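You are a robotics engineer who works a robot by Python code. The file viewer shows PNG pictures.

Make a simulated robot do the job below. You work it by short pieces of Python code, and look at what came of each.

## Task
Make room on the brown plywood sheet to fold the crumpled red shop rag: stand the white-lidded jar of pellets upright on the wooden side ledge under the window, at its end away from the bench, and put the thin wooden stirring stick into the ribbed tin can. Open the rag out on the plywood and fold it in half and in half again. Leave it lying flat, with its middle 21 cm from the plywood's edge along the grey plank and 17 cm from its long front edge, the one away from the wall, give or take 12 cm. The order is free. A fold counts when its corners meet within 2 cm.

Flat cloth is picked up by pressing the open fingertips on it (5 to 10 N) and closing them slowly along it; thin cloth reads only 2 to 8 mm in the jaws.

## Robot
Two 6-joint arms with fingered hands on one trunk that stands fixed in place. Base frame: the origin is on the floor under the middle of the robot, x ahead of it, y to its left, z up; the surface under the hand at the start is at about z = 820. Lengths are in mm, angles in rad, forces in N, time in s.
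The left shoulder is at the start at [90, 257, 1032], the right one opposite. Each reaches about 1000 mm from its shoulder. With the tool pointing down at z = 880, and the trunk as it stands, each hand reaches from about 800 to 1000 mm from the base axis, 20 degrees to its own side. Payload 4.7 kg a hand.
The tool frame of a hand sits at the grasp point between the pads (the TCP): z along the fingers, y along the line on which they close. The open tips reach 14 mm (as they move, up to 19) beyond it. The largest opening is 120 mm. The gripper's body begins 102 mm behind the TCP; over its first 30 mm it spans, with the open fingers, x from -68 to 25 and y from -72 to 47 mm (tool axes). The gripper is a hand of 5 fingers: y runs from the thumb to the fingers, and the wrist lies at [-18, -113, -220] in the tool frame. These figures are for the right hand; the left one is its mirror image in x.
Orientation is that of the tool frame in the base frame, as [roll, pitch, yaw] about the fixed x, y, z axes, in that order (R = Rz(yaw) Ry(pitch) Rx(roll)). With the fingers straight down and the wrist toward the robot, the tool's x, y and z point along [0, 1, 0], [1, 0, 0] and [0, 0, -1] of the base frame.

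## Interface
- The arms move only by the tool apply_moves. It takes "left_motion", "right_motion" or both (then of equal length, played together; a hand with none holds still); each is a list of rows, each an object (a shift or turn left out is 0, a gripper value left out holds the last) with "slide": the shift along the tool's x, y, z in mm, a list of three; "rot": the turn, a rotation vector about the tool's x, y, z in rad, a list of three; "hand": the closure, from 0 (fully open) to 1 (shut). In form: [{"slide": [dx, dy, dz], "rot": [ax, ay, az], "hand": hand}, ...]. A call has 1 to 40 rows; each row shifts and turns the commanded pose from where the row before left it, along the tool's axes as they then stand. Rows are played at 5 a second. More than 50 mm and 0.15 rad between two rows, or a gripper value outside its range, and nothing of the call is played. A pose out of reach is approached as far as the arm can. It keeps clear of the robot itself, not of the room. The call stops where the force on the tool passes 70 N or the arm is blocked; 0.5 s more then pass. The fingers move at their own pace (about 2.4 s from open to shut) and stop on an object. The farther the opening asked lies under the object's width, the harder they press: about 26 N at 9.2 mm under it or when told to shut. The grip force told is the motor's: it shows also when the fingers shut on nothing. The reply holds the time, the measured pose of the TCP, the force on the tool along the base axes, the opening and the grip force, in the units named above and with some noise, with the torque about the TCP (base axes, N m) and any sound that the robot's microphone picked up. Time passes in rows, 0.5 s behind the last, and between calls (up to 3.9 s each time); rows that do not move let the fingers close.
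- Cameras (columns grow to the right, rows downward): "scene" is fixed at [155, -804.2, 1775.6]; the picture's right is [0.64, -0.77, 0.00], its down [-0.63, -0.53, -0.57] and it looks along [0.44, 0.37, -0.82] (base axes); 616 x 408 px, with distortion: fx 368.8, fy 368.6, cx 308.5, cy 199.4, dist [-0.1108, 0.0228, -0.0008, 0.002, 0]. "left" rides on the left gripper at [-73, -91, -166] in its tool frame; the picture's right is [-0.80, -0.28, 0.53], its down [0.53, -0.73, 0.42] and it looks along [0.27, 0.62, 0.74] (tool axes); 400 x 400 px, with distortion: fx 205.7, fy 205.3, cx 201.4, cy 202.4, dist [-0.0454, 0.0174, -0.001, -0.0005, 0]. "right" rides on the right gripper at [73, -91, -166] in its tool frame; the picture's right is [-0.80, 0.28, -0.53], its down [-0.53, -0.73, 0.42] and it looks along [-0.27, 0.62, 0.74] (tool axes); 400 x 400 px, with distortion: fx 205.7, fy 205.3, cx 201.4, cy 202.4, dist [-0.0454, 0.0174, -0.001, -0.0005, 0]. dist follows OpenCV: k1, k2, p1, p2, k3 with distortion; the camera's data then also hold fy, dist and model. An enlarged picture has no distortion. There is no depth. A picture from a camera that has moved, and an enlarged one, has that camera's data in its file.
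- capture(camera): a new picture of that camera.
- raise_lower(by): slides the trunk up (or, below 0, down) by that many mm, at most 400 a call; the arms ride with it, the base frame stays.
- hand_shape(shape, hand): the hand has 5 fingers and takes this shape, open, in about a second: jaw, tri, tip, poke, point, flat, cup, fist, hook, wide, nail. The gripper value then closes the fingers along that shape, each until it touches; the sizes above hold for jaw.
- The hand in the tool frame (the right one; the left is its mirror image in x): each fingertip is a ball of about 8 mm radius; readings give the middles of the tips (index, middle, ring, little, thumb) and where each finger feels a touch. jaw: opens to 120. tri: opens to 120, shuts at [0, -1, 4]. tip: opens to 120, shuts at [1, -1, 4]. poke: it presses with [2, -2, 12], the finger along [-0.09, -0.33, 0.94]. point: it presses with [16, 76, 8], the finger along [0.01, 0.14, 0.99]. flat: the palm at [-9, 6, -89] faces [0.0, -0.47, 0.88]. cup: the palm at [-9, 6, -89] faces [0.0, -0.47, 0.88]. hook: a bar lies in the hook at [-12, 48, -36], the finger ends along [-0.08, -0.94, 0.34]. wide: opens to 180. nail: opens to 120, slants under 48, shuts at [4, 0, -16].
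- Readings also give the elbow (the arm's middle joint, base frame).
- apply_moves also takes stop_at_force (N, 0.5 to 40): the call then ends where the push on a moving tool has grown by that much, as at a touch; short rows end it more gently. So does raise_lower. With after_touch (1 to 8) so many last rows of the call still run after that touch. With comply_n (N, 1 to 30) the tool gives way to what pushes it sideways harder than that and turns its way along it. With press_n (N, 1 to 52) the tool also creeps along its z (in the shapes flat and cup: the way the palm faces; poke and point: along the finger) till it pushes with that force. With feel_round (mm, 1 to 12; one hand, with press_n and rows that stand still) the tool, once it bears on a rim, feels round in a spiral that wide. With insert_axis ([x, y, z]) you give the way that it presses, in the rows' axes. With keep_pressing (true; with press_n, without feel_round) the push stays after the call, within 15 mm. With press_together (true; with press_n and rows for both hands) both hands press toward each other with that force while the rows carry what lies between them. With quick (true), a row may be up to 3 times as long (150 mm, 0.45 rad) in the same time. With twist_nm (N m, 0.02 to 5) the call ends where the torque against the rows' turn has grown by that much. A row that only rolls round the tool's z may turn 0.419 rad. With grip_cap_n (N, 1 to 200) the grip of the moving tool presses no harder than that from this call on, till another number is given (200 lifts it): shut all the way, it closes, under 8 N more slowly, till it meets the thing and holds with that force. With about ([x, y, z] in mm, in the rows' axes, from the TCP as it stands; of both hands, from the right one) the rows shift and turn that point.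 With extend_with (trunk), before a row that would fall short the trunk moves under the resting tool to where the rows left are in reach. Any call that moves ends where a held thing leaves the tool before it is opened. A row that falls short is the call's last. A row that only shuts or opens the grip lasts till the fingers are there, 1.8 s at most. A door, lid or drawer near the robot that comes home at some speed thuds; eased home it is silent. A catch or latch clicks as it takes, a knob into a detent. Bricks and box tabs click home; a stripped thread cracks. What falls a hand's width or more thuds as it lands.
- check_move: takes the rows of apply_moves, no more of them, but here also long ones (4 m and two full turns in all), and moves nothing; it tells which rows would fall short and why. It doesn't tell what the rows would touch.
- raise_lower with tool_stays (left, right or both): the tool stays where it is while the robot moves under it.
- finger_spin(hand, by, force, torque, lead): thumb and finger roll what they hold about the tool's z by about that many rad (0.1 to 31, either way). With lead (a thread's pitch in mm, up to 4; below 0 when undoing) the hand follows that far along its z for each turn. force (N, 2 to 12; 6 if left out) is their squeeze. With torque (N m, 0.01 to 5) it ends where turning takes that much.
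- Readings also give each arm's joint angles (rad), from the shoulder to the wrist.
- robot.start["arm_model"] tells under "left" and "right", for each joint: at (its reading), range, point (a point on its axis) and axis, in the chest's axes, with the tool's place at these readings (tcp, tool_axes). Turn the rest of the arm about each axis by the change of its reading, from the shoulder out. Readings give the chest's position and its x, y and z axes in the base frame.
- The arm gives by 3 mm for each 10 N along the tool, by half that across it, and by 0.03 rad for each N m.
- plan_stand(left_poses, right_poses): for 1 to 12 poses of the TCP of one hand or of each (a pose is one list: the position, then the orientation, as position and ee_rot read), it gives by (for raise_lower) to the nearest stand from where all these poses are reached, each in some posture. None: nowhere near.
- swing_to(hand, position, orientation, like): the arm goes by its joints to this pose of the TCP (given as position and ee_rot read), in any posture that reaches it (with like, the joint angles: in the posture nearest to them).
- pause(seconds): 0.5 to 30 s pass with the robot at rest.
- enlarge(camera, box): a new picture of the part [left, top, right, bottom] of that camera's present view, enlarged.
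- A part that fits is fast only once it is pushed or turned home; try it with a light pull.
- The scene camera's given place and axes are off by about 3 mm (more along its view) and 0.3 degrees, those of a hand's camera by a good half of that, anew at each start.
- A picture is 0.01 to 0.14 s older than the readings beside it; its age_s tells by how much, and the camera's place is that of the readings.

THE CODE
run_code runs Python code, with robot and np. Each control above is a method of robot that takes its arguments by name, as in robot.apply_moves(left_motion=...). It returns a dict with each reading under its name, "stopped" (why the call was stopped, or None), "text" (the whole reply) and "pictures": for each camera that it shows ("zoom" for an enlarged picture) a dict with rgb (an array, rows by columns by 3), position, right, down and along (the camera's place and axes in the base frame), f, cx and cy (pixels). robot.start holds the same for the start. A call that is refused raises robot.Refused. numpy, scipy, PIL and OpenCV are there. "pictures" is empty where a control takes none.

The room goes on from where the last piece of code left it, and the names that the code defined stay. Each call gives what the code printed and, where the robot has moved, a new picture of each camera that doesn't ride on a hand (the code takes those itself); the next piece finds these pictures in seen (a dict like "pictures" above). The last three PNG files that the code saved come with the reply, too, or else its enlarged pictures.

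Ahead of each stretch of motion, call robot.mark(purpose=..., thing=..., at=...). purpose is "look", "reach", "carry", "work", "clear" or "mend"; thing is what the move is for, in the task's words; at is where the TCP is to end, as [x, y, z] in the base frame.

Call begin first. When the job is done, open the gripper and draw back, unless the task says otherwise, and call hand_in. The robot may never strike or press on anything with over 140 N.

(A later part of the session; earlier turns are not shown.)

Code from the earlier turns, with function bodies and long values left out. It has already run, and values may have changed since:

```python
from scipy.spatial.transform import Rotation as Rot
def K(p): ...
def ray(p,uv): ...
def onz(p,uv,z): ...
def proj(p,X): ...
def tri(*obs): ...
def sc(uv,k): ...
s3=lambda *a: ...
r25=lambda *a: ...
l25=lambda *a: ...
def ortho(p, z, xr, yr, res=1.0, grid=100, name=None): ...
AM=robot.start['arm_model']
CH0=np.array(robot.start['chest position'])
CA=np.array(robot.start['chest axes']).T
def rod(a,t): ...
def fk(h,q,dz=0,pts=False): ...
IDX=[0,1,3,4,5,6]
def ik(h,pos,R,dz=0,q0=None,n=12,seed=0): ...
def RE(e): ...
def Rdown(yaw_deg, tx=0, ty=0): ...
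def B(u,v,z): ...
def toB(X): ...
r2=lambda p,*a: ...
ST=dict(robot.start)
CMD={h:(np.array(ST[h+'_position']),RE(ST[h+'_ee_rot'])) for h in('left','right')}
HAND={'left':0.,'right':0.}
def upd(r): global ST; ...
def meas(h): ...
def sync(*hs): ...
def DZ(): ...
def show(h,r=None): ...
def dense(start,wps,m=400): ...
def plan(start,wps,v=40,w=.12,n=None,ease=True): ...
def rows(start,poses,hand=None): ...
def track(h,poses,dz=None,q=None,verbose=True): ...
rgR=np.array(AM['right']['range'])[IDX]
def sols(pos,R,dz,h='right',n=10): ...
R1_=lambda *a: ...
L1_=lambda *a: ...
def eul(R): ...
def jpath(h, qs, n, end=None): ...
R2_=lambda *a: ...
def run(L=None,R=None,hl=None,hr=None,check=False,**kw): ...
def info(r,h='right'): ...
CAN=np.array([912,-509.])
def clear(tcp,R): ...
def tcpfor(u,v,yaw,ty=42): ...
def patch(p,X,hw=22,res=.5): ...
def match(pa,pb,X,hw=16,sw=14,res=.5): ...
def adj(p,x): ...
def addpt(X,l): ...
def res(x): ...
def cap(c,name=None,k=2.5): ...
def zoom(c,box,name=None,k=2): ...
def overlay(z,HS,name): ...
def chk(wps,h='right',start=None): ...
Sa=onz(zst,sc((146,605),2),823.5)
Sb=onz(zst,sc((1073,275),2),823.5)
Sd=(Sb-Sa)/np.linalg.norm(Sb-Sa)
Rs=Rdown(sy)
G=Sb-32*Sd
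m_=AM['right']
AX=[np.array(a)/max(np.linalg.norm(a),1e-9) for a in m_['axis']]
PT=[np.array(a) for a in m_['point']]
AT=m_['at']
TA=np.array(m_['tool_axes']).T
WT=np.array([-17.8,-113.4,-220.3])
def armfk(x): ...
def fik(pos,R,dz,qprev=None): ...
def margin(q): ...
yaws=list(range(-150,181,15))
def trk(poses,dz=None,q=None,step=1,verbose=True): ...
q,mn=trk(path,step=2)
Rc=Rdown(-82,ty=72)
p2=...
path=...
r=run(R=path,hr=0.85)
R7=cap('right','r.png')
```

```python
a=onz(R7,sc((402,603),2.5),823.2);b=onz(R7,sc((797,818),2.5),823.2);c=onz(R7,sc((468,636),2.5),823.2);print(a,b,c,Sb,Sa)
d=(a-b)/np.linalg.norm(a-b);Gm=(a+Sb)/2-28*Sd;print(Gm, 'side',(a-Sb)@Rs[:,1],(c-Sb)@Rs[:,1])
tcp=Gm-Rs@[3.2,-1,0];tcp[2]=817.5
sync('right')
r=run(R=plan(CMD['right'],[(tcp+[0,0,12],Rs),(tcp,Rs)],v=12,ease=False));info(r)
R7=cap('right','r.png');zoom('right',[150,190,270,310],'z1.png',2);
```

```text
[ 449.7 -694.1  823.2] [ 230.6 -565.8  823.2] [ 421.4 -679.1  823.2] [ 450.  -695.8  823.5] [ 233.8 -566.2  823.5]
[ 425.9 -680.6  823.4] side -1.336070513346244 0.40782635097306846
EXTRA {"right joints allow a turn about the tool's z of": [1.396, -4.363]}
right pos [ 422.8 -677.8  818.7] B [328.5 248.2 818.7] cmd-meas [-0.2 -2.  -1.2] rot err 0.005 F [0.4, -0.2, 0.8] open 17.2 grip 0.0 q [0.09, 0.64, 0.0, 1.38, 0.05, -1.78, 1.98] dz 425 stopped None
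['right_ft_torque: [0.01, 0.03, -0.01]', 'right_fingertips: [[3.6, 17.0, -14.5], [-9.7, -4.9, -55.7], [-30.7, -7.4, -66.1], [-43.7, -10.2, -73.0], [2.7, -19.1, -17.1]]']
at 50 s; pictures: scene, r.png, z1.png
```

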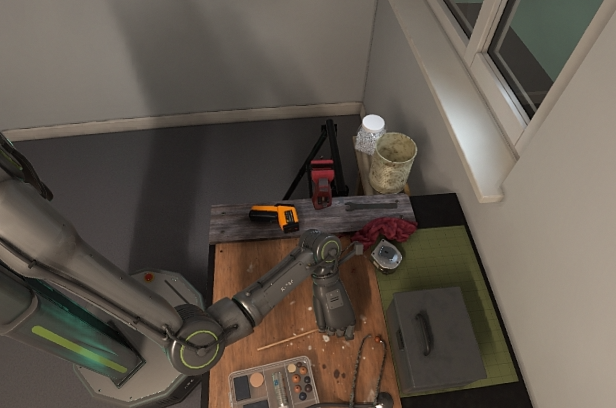

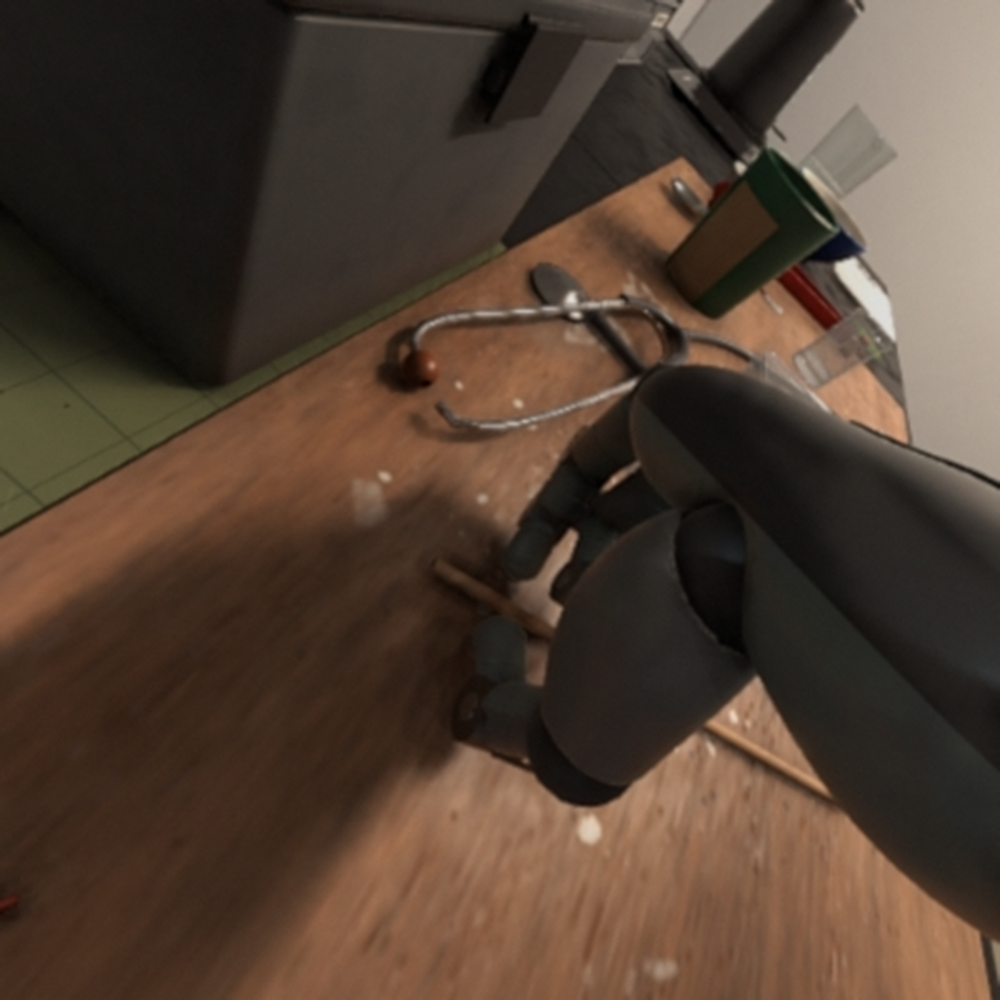

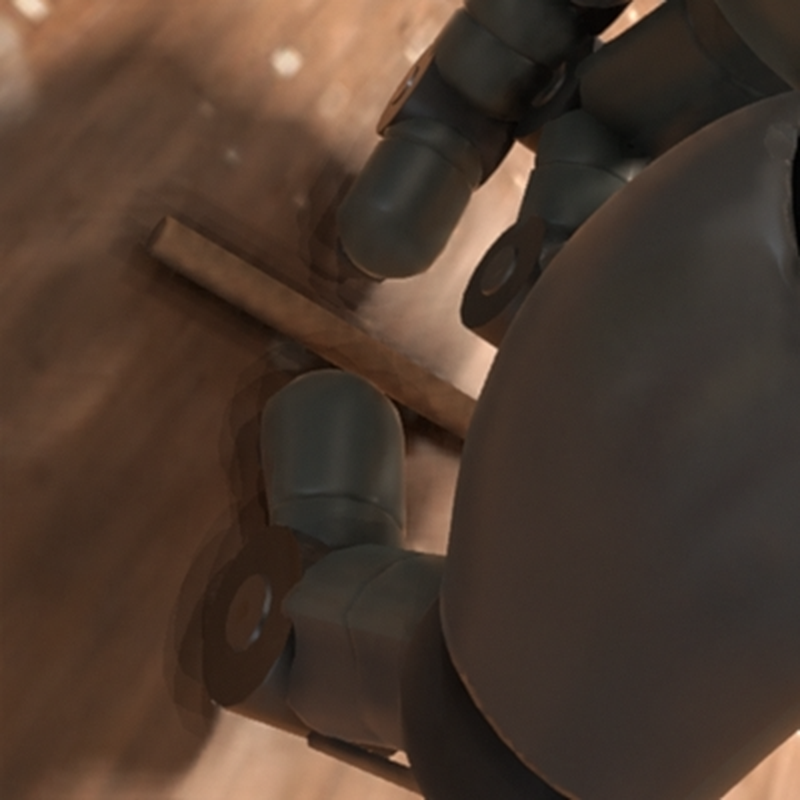

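```python
p0=CMD['right'][0]+1.3*Rs[:,1]
r=run(R=[(p0,Rs)]*5,press_n=3);info(r)
p0,Rc_=CMD['right']
r=run(R=[(p0,Rc_)]*2,hr=1,press_n=3,grip_cap_n=5);info(r)
zoom('right',[150,190,270,310],'z1.png',2);
```

```text
EXTRA {'left_mean force': [-0.17, -0.15, 0.09], 'right_mean force': [0.12, -0.2, -0.13], 'right_touch': [[8.2, 11.9, -6.1], None, None, None, None], "right joints allow a turn about the tool's z of": [1.396, -3.84]}
right pos [ 421.5 -680.3  813.4] B [329.4 250.9 813.4] cmd-meas [0. 0. 0.] rot err 0.000 F [-0.6, -0.2, 0.6] open 17.4 grip 0.1 q [0.09, 0.64, 0.0, 1.36, 0.05, -1.77, 1.98] dz 425 stopped None
['right_ft_torque: [0.0, -0.01, 0.02]', 'right_fingertips: [[3.6, 17.0, -14.5], [-9.7, -4.9, -55.7], [-30.7, -7.4, -66.1], [-43.7, -10.2, -73.0], [2.7, -19.1, -17.1]]', 'right_touch: [[8.2, 11.9, -6.1], -, -, -, -]']
EXTRA {'left_mean force': [-0.11, -0.13, -0.16], 'right_mean force': [0.37, -1.31, 3.3], 'right_touch': [[2.9, 5.4, -7.9], None, None, None, [1.2, -3.6, -9.3]], "right joints allow a turn about the tool's z of": [1.396, -3.84]}
right pos [ 421.6 -679.8  813. ] B [329.1 250.5 813. ] cmd-meas [0. 0. 0.] rot err 0.000 F [0.6, -1.0, 2.9] open 1.8 grip 4.8 q [0.09, 0.64, 0.0, 1.36, 0.06, -1.76, 1.99] dz 425 stopped None
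['right_ft_torque: [0.01, 0.0, 0.03]', 'right_fingertips: [[3.2, 8.0, -14.8], [-10.1, -3.5, -65.8], [-30.1, -6.4, -75.5], [-43.4, -7.8, -82.1], [3.2, -10.5, -17.1]]', 'right_touch: [[2.9, 5.4, -7.9], -, -, -, [1.2, -3.6, -9.3]]']
at 54 s; pictures: scene, z1.png
```

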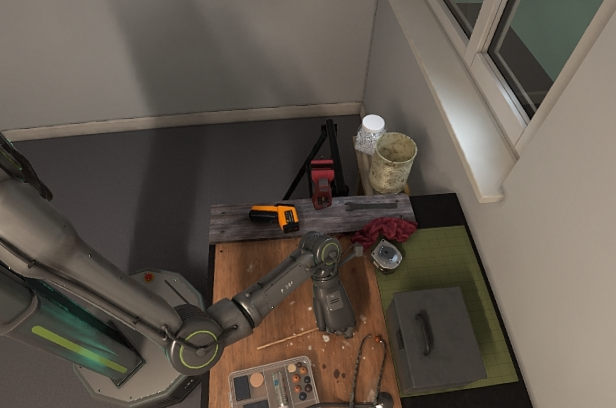

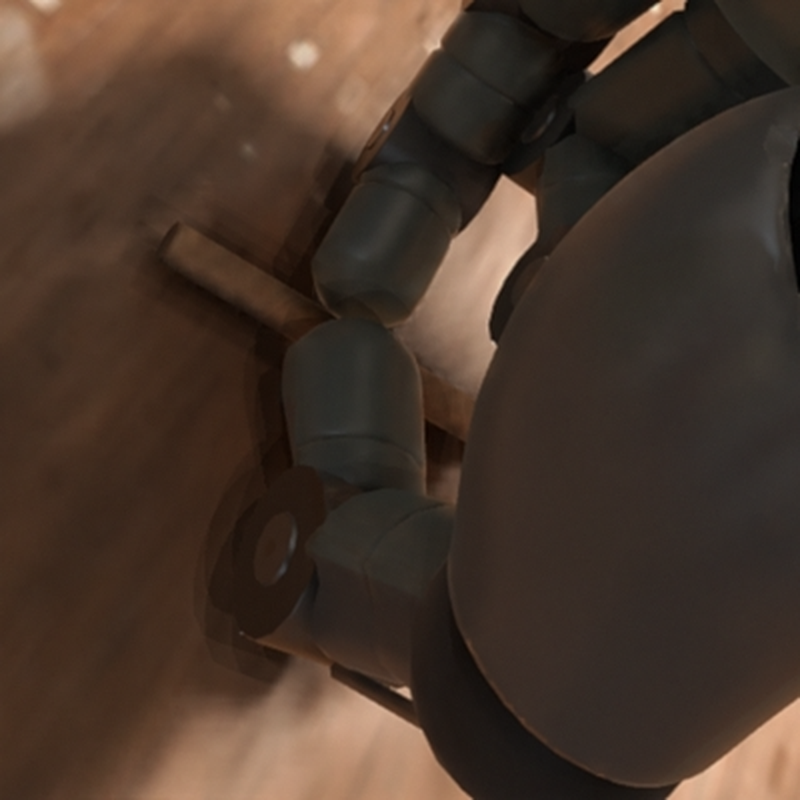

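```python
robot.mark(purpose='carry',thing='thin wooden stirring stick',at=[940,-505,1030])
p0,Rc_=CMD['right']
r=run(R=[(p0+[0,0,8*i],Rc_) for i in range(1,6)]);info(r)
R8=cap('right','r.png');zoom('right',[150,190,270,310],'z1.png',2);zs=zoom('scene',[245,290,365,370],'z3.png',2)
```

```text
EXTRA {'right_touch': [[1.5, 2.0, -9.6], None, None, None, [1.5, -3.1, -10.3]], "right joints allow a turn about the tool's z of": [0.524, -4.538]}
right pos [ 421.7 -680.   852.6] B [329.3 250.5 852.6] cmd-meas [-0.1  0.2  0.4] rot err 0.003 F [0.0, -0.1, -1.2] open 1.3 grip 5.0 q [0.08, 0.69, 0.0, 1.48, 0.11, -1.86, 1.99] dz 425 stopped None
['right_ft_torque: [0.0, -0.01, -0.01]', 'right_fingertips: [[3.2, 8.0, -14.8], [-10.1, -3.5, -65.8], [-30.0, -7.0, -76.0], [-44.0, -7.2, -81.6], [2.5, -10.5, -16.8]]', 'right_touch: [[1.5, 2.0, -9.6], -, -, -, [1.5, -3.1, -10.3]]']
at 55 s; pictures: scene, r.png, z1.png, z3.png
```

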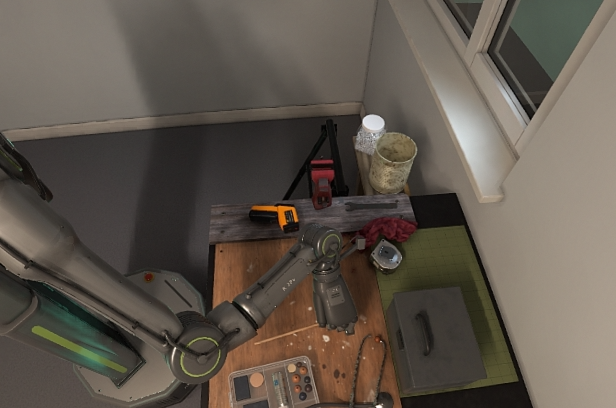

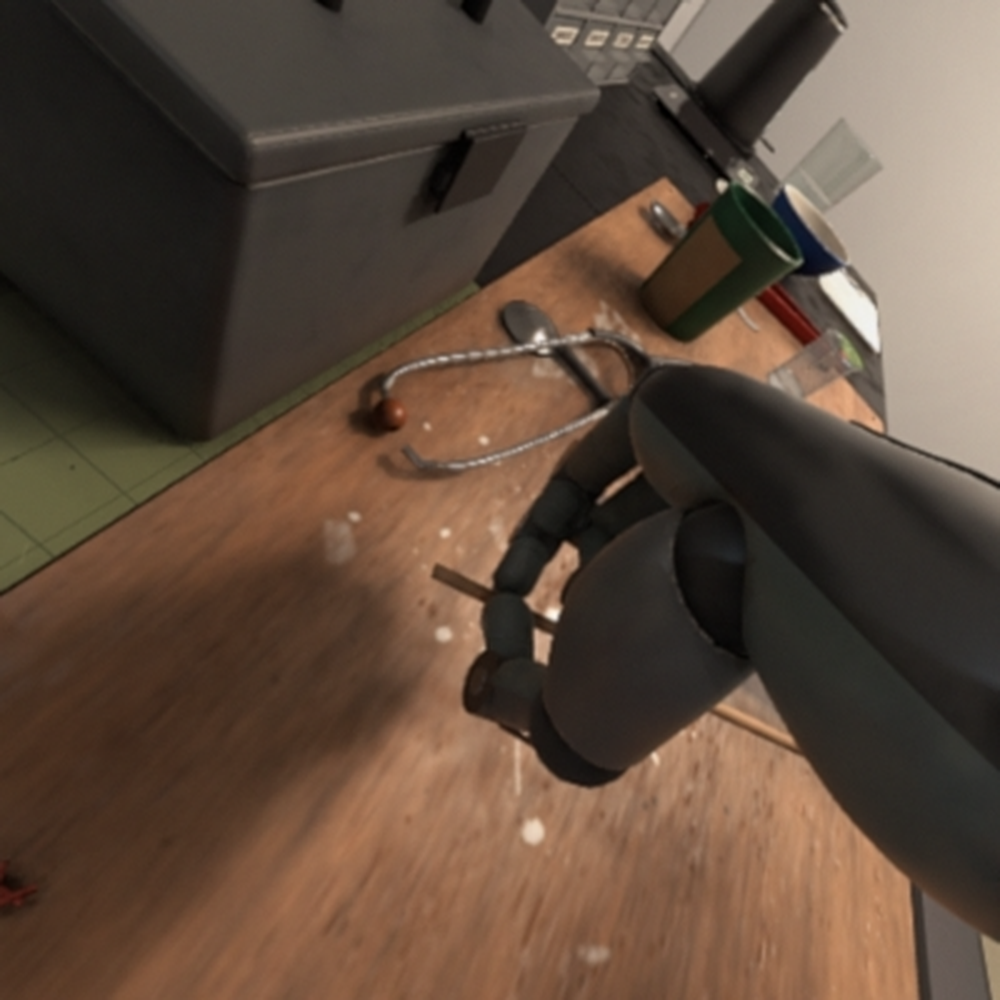

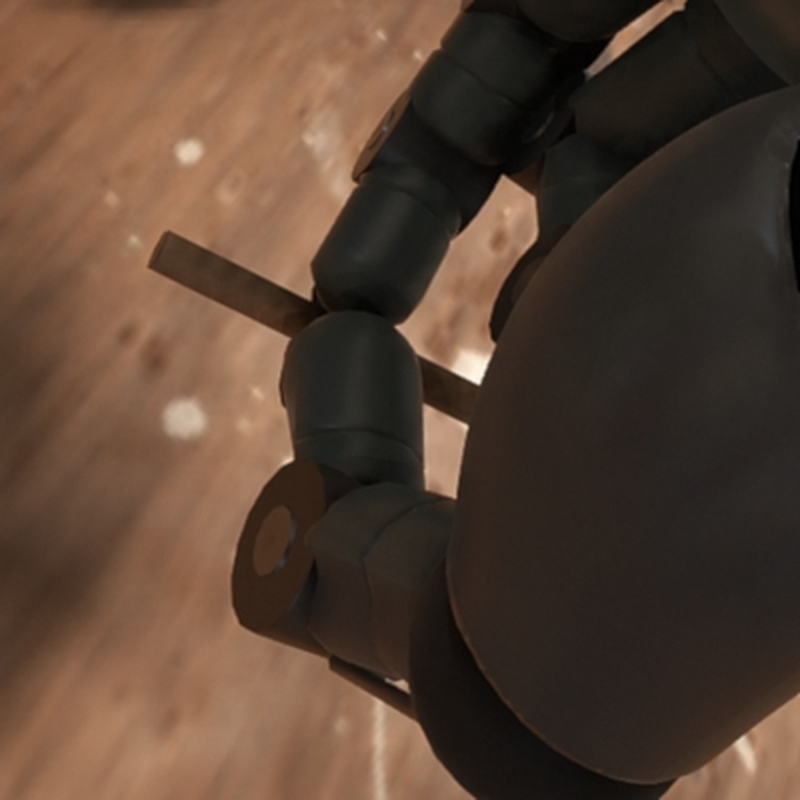

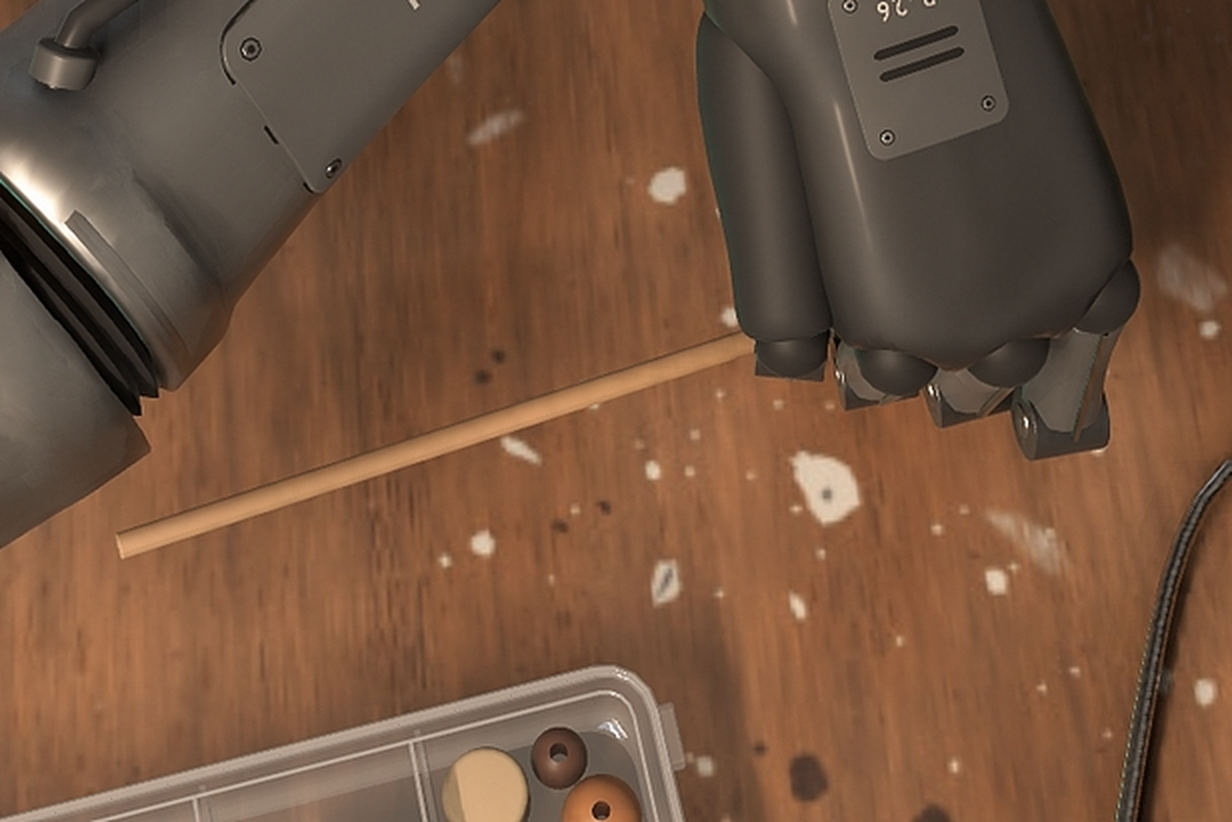

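```python
p,R=meas('right');pin=p+R@[1.5,-.5,-10]
def planeN(cam,a,b):
    o,v1=ray(cam,a);_,v2=ray(cam,b);n=np.cross(v1,v2);return o,n/np.linalg.norm(n)
o,n=planeN(R8,sc((434,570),2.5),sc((795,745),2.5));os_,v=ray(zs,sc((119,545),2))
E=os_+v*((o-os_)@n)/(v@n);print('end',E,np.linalg.norm(E-pin),'tool',R.T@(E-p),'pin off plane',(pin-o)@n)
for z in(823,835,850,862): X=onz(zs,sc((119,545),2),z);print(X,np.linalg.norm(X-pin))
```

```text
end [ 233.7 -569.1  892.9] 221.90397257278963 tool [-218.3    2.2  -40.1] pin off plane 0.5036945030096093
[ 239.7 -550.7  823. ] 228.19691781396654
[ 238.7 -553.8  835. ] 225.47607956457975
[ 237.4 -557.8  850. ] 223.00835740835004
[ 236.3 -560.9  862. ] 221.80243990318087
at 55 s; pictures: none, as the robot has not moved
```

```python
tipT=np.array([-218,2,-40.])
Rc=Rdown(-84,ty=77);hv=np.array([np.cos(np.radians(6)),np.sin(np.radians(6)),0])
tipF=np.r_[CAN,820]-30*hv;F=tipF-Rc@tipT
tipA=np.r_[CAN,985]-5*hv;A_=tipA-Rc@tipT
print(F,A_,toB(A_))
p,R=CMD['right']
p2=plan(CMD['right'],[(np.array([500,-650,985.]),Rdown(-108,ty=14)),(np.array([680,-590,1150.]),Rdown(-92,ty=42)),(np.array([900,-525,1215.]),Rdown(-85,ty=70)),(A_,Rc)],v=42)
for pp,RR in p2[::2]: print('tip',pp+RR@tipT)
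q,_=trk(p2,step=3);p3=plan((A_,Rc),[(F,Rc)],v=30);trk(p3,q=q,step=2)
robot.mark(purpose='carry',thing='thin wooden stirring stick',at=F.tolist())
if run(R=p2+p3,check=True):
    r=run(R=p2);info(r)
    R9=cap('right','r.png');zs=zoom('scene',[340,60,460,200],'z1.png',2);zl2=zoom('left',[250,100,400,250],'z2.png',2.5)
```

```text
[ 969.5 -500.9 1023.4] [ 994.4 -498.3 1188.4] [ 605.8 -282.9 1188.4]
tip [ 237.  -569.9  900.9]
tip [ 258.2 -576.3  939. ]
tip [ 296.2 -583.9  975.3]
tip [ 349.8 -585.2 1002.1]
tip [ 416.4 -585.8 1024.2]
tip [ 499.7 -584.1 1033.9]
tip [ 595.7 -568.6 1035.4]
tip [ 698.7 -551.7 1033.7]
tip [ 807.  -532.5 1020.8]
tip [ 890.8 -513.2  992.2]
[ 427.6 -677.3  865.9] e0 mg0.14 jump0.02 [0.09, 0.7, 1.49, 0.11, -1.86, 1.98] el [ 138. -540. 1104.]
[ 483.4 -656.   962.6] e0 mg0.09 jump0.08 [0.1, 0.76, 1.76, 0.1, -1.92, 1.96] el [ 144. -560. 1122.]
[ 560.3 -629.  1056. ] e0 mg0.14 jump0.04 [0.19, 0.8, 1.9, 0.09, -1.87, 1.96] el [ 177. -570. 1142.]
[ 651.5 -599.1 1134.1] e0 mg0.28 jump0.07 [0.32, 0.78, 1.9, 0.04, -1.72, 1.93] el [ 228. -557. 1151.]
[ 759.7 -565.7 1184.5] e0 mg0.56 jump0.10 [0.47, 0.66, 1.74, -0.09, -1.45, 1.95] el [ 290. -512. 1148.]
[ 875.2 -532.2 1213.8] e0 mg0.94 jump0.15 [0.63, 0.54, 1.42, -0.26, -1.07, 2.07] el [ 356. -454. 1159.]
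[ 981.5 -501.9 1194.1] e0 mg0.59 jump0.19 [0.85, 0.42, 0.87, -0.6, -0.64, 2.41] el [ 427. -389. 1205.]
[ 994.4 -498.3 1188.4] e0 mg0.49 jump0.11 [0.89, 0.41, 0.75, -0.69, -0.57, 2.51] el [ 439. -380. 1218.]
[ 992.9 -498.5 1179.1] e0 mg0.46 jump0.03 [0.89, 0.4, 0.74, -0.72, -0.56, 2.54] el [ 437. -379. 1216.]
[ 985.9 -499.2 1132.5] e0 mg0.26 jump0.12 [0.87, 0.38, 0.64, -0.9, -0.49, 2.74] el [ 434. -372. 1207.]
[ 977.9 -500.1 1079.3] e0 mg-0.14 jump0.24 [0.9, 0.36, 0.42, -1.28, -0.42, 3.14] el [ 441. -360. 1212.]
[ 970.9 -500.8 1032.7] e134 mg-0.07 jump0.25 [1.12, 0.34, 0.18, 1.79, 0.43, 0.06] el [ 488. -326. 1293.]
[ 969.5 -500.9 1023.4] e13 mg-0.06 jump0.43 [0.93, 0.34, 0.19, 1.4, 0.43, 0.5] el [ 449. -347. 1221.]
right hand would fall short: row 26, 27, 28 (row 26: joint 6 at its end (1 is at the shoulder); short by 28.0 mm and 0.0 rad; the last pose is in reach with the trunk moved by -50.0 mm; with extend_with the robot looks for a place from which the rows are in reach)
at 55 s; pictures: scene
```

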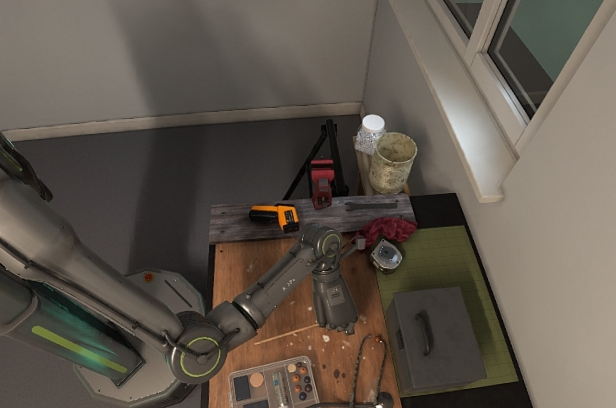

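```python
tipA=np.r_[CAN,990]-28*hv;A_=tipA-Rc@tipT
p2=plan(CMD['right'],[(np.array([500,-650,985.]),Rdown(-108,ty=14)),(np.array([680,-590,1150.]),Rdown(-92,ty=42)),(np.array([880,-528,1208.]),Rdown(-85,ty=69)),(A_,Rc)],v=42)
if run(R=p2,check=True):
    r=run(R=p2);info(r)
    R9=cap('right','r.png');zs=zoom('scene',[340,60,460,200],'z1.png',2);zl2=zoom('left',[250,100,400,250],'z2.png',2.5)
    p,R=meas('right');print('tip expected',p+R@tipT,proj(zs,p+R@tipT)*2,proj(zl2,p+R@tipT)*2.5)
```

```text
every row is in reach
EXTRA {'right_touch': [[1.9, 0.5, -9.7], None, None, None, [3.5, -4.0, -11.8]], "right joints allow a turn about the tool's z of": [1.92, -0.524]}
right pos [ 972.5 -498.  1194.4] B [ 590.1 -267.6 1194.4] cmd-meas [-1.  -2.7 -1. ] rot err 0.008 F [0.1, 0.1, -0.5] open 1.0 grip 5.2 q [0.8, 0.42, 0.0, 1.0, -0.57, -0.69, 2.37] dz 425 stopped None
['right_ft_torque: [-0.02, 0.01, -0.01]', 'right_fingertips: [[5.1, 6.8, -15.2], [-10.1, -3.5, -65.8], [-30.5, -5.2, -75.7], [-44.0, -7.2, -81.6], [2.5, -10.5, -16.8]]', 'right_touch: [[1.9, 0.5, -9.7], -, -, -, [3.5, -4.0, -11.8]]']
tip expected [ 883.8 -509.8  991.6] [[566.1 504.5]] [[843.6 621.9]]
at 61 s; pictures: scene, r.png, z1.png, z2.png
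```

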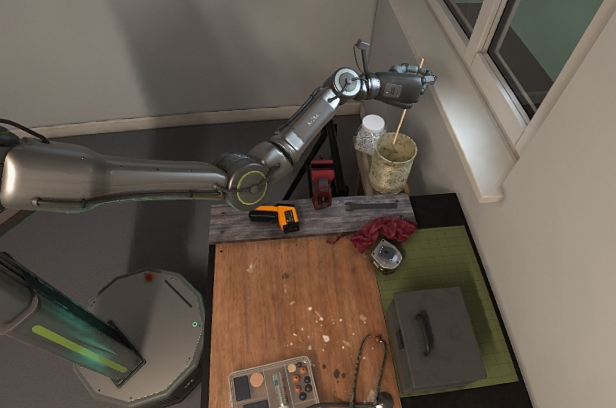

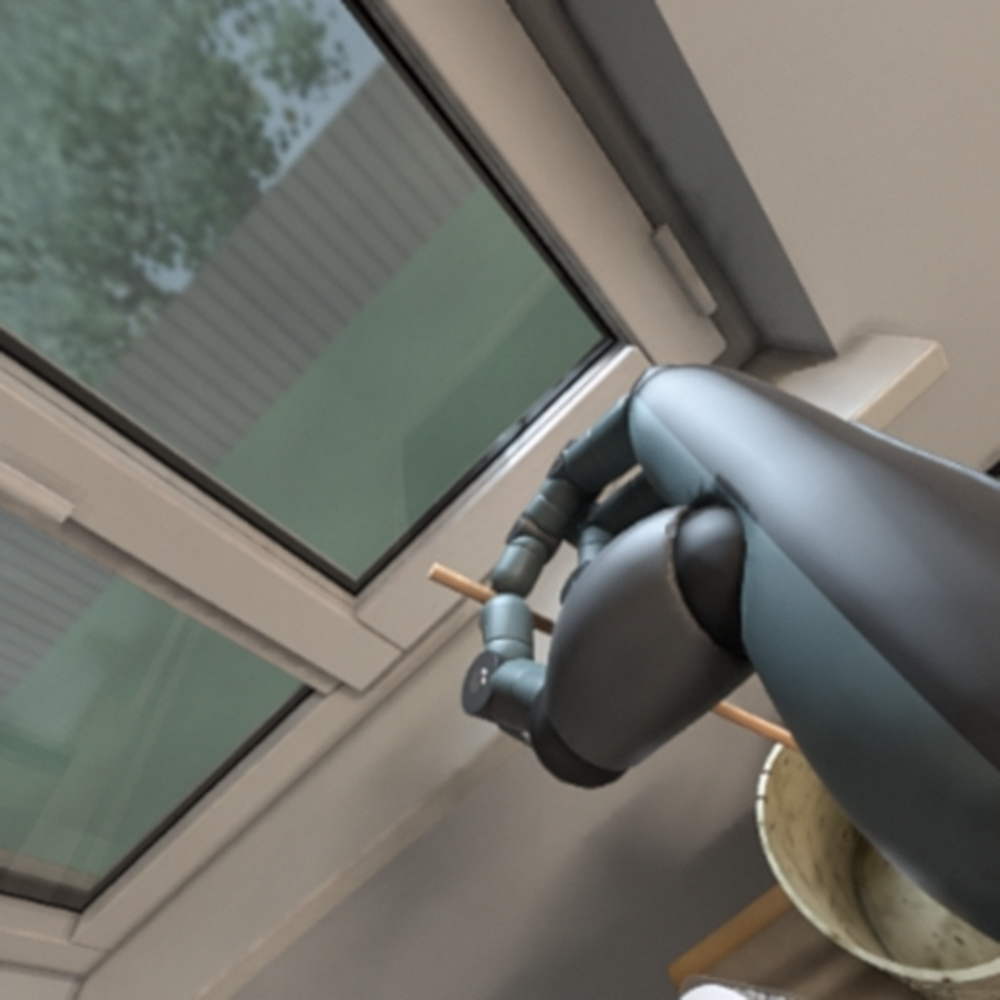

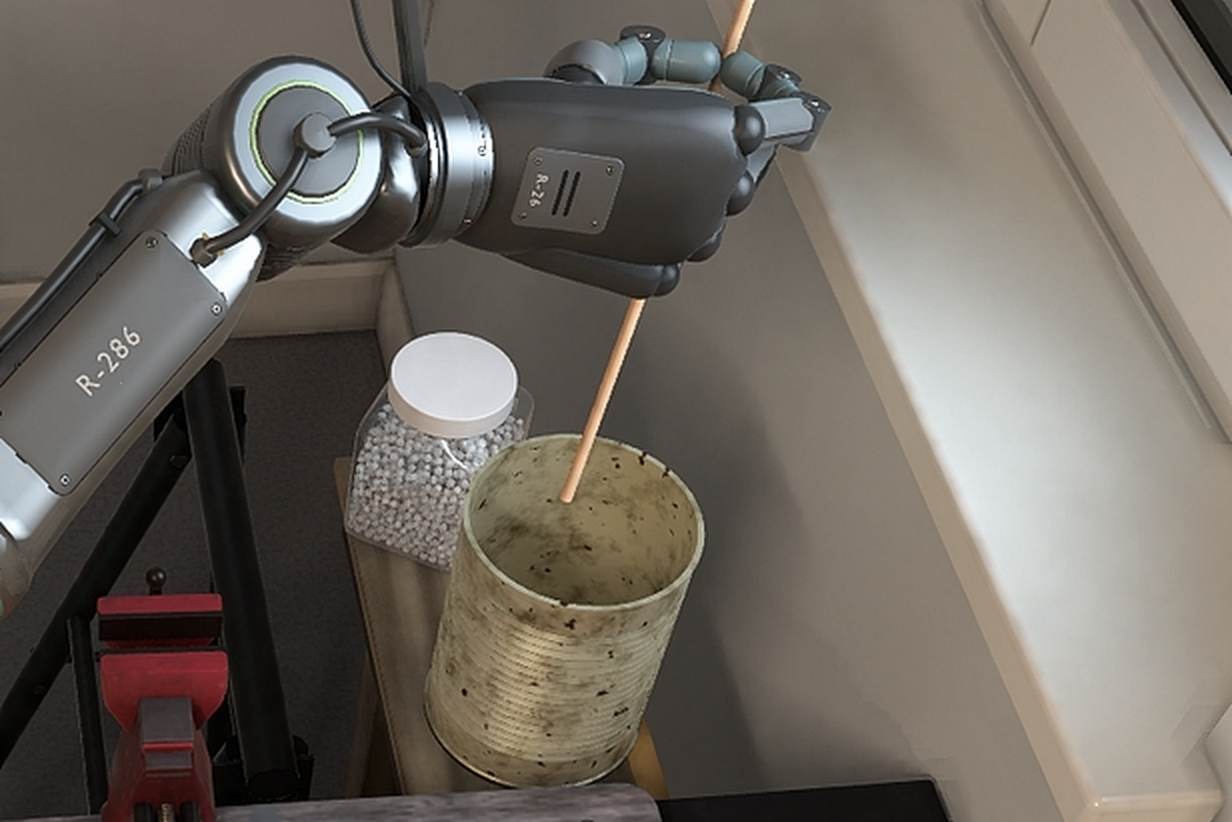

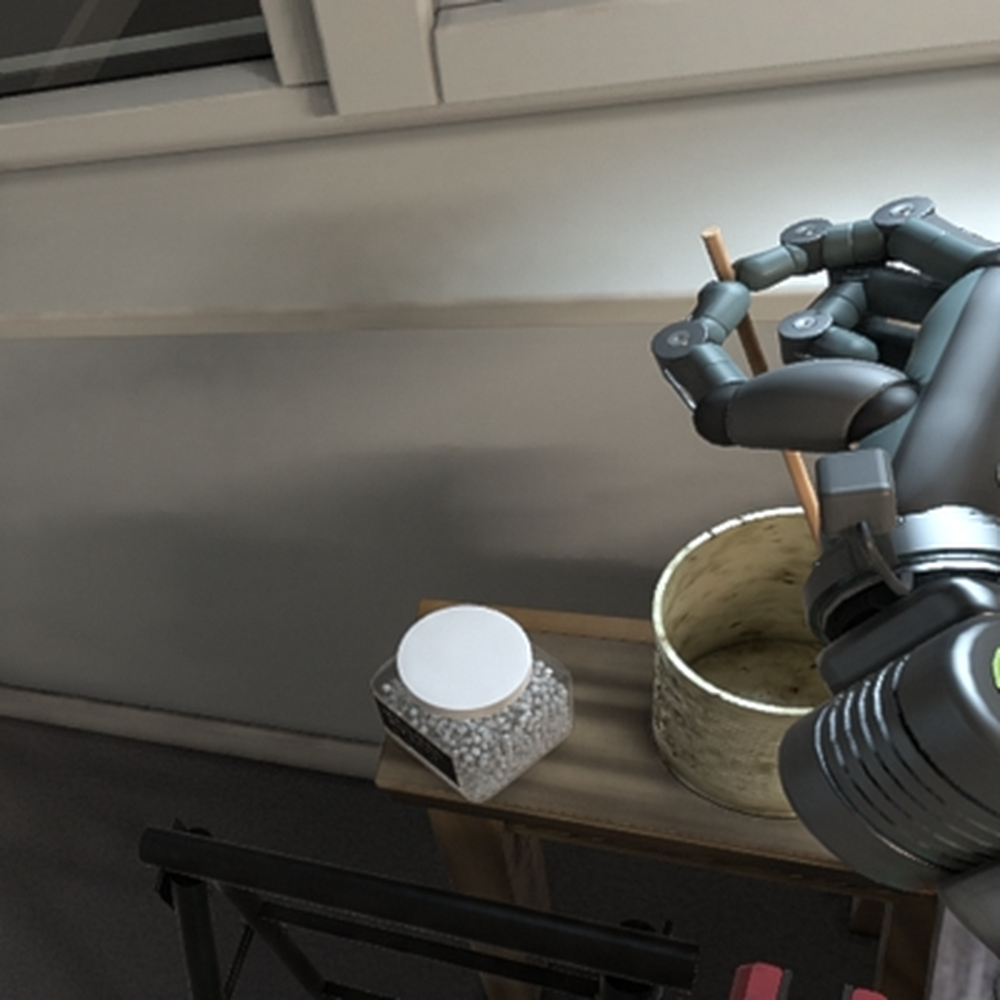

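```python
r=upd(robot.raise_lower(by=-172));sync();show('right');info(r)
zs=zoom('scene',[340,80,460,200],'z1.png',2);R9=cap('right','r.png')
p,R=meas('right');print('tip',p+R@tipT)
```

```text
right pos [ 971.7 -497.8 1024. ] B [ 589.4 -267.2 1024. ] cmd-meas [0. 0. 0.] rot err 0.000 F [0.3, -0.5, 0.2] open 1.0 grip 4.6 q [0.8, 0.42, 0.0, 0.99, -0.56, -0.69, 2.37] dz 251 stopped None
['right_ft_torque: [0.01, 0.04, -0.01]', 'right_fingertips: [[5.1, 6.8, -15.2], [-10.1, -3.5, -65.8], [-30.5, -5.2, -75.7], [-44.0, -7.2, -81.6], [2.5, -10.5, -16.8]]', 'right_touch: [[0.9, 1.2, -8.7], -, -, -, [2.2, -3.6, -10.8]]']
tip [ 883.  -509.6  821.2]
at 63 s; pictures: scene, z1.png, r.png
```

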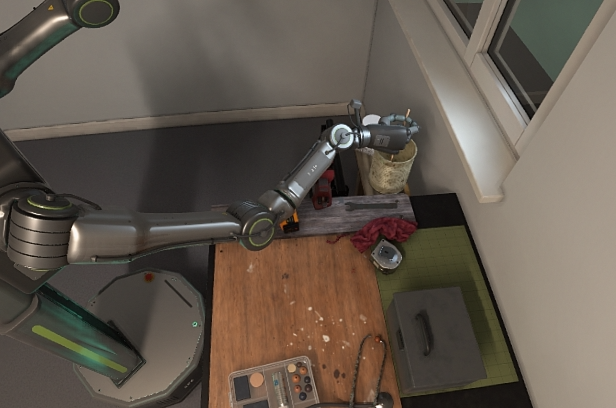

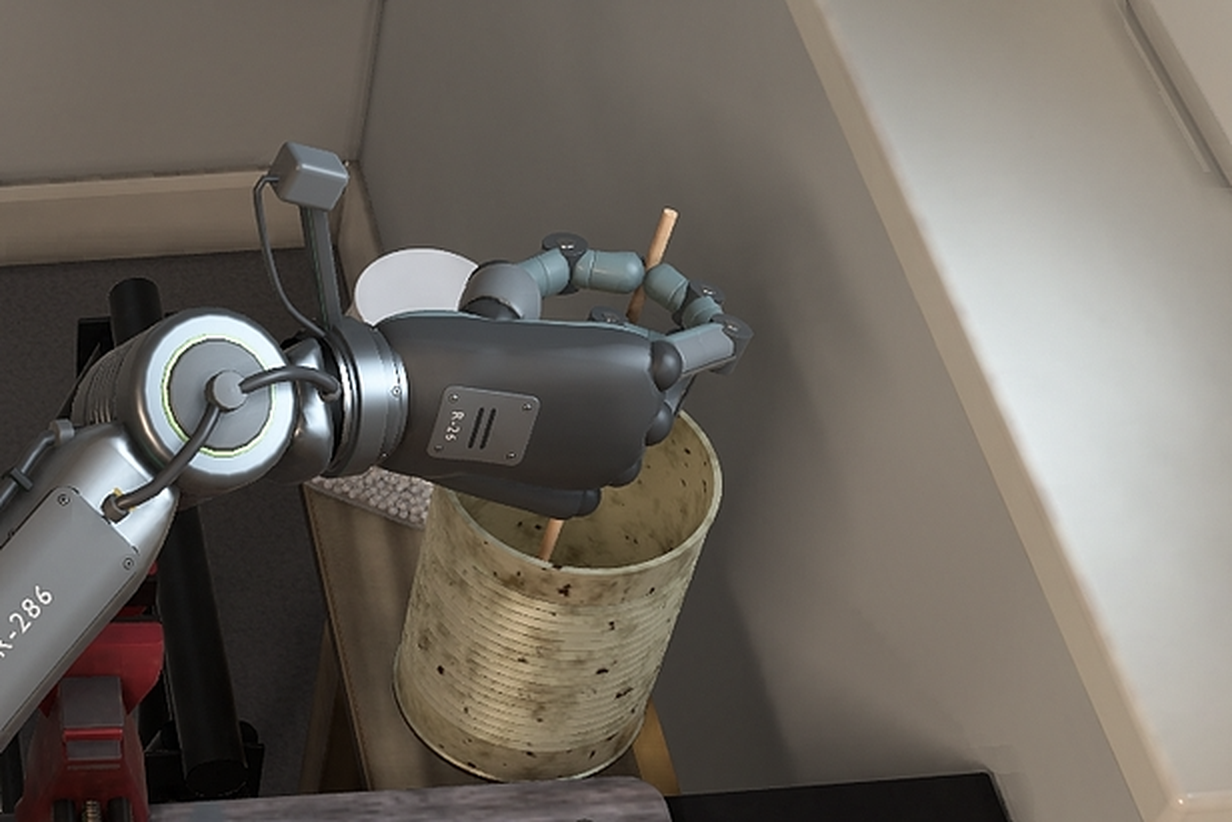

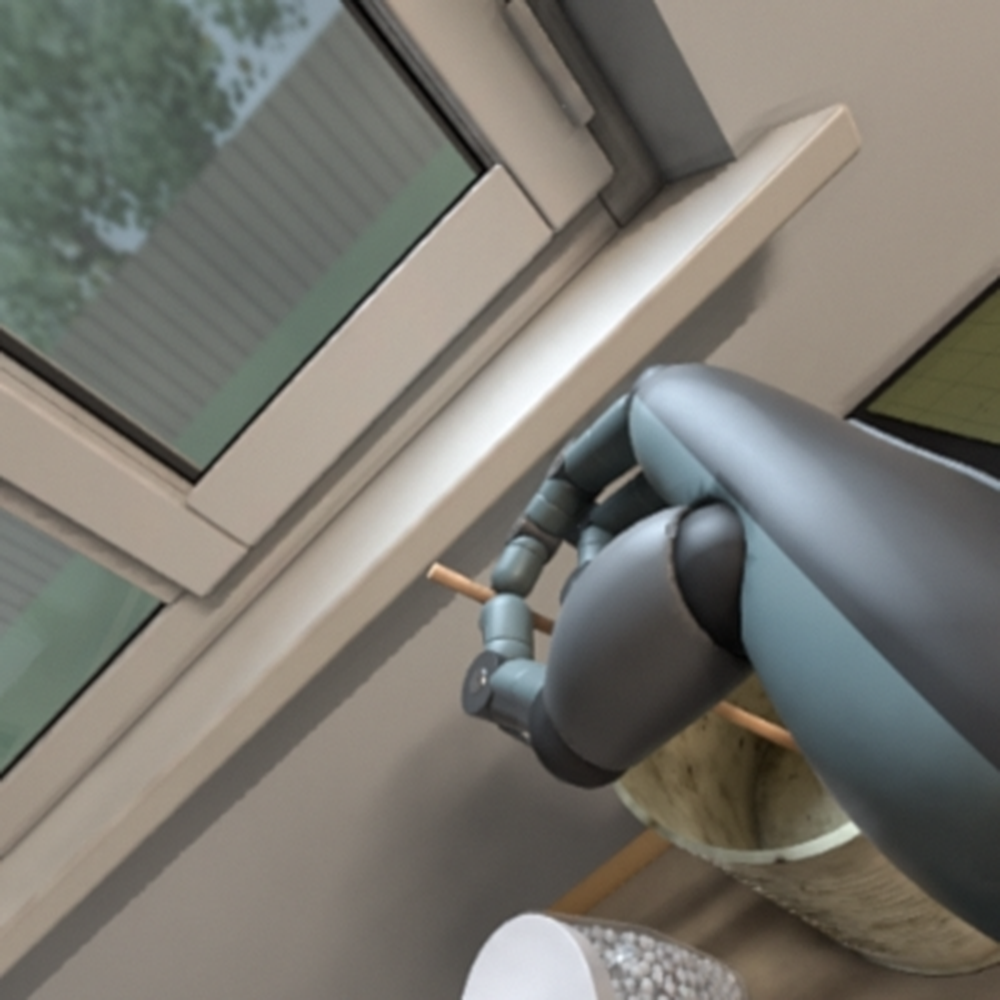

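```python
p0,Rc_=CMD['right'];end=np.array([800,-500,1095.])
robot.mark(purpose='clear',thing='thin wooden stirring stick',at=end.tolist())
ps=[(p0,Rc_)]*2+plan((p0,Rc_),[(p0+[-35,-2,45],Rc_),(end,Rdown(-75,ty=50))],v=40)
trk(ps,step=3)
r=run(R=ps,hr=[.7]+[.6]*(len(ps)-1),grip_cap_n=200);info(r)
zs=zoom('scene',[340,90,460,210],'z1.png',2);zrg=zoom('scene',[330,195,430,275],'z2.png',2);R10=cap('right','r.png')
```

```text
[ 971.7 -497.8 1024. ] e0 mg0.62 jump0.05 [0.82, 0.42, 0.95, -0.58, -0.67, 2.39] el [ 418. -392. 1020.]
[ 950.9 -499.4 1057.2] e0 mg0.73 jump0.12 [0.77, 0.45, 1.13, -0.46, -0.78, 2.27] el [ 404. -408. 1010.]
[ 870.6 -500.  1089. ] e0 mg0.80 jump0.15 [0.69, 0.58, 1.52, -0.08, -1.2, 1.87] el [ 370. -464. 1008.]
[ 800. -500. 1095.] e0 mg0.50 jump0.05 [0.65, 0.69, 1.73, 0.12, -1.51, 1.72] el [ 348. -508. 1022.]
EXTRA {"right joints allow a turn about the tool's z of": [1.571, -1.396]}
right pos [ 796.9 -500.6 1092.5] B [ 467.8 -141.6 1092.5] cmd-meas [3.1 0.6 2.5] rot err 0.004 F [0.5, 0.0, -0.2] open 48.3 grip 0.0 q [0.63, 0.7, 0.0, 1.77, 0.13, -1.52, 1.73] dz 251 stopped None
['right_ft_torque: [-0.01, 0.0, 0.02]', 'right_fingertips: [[0.8, 31.2, -15.4], [-10.4, -3.8, -55.7], [-30.3, -9.5, -65.6], [-42.9, -9.4, -72.7], [0.7, -32.8, -15.6]]']
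at 67 s; pictures: scene, z1.png, z2.png, r.png
```

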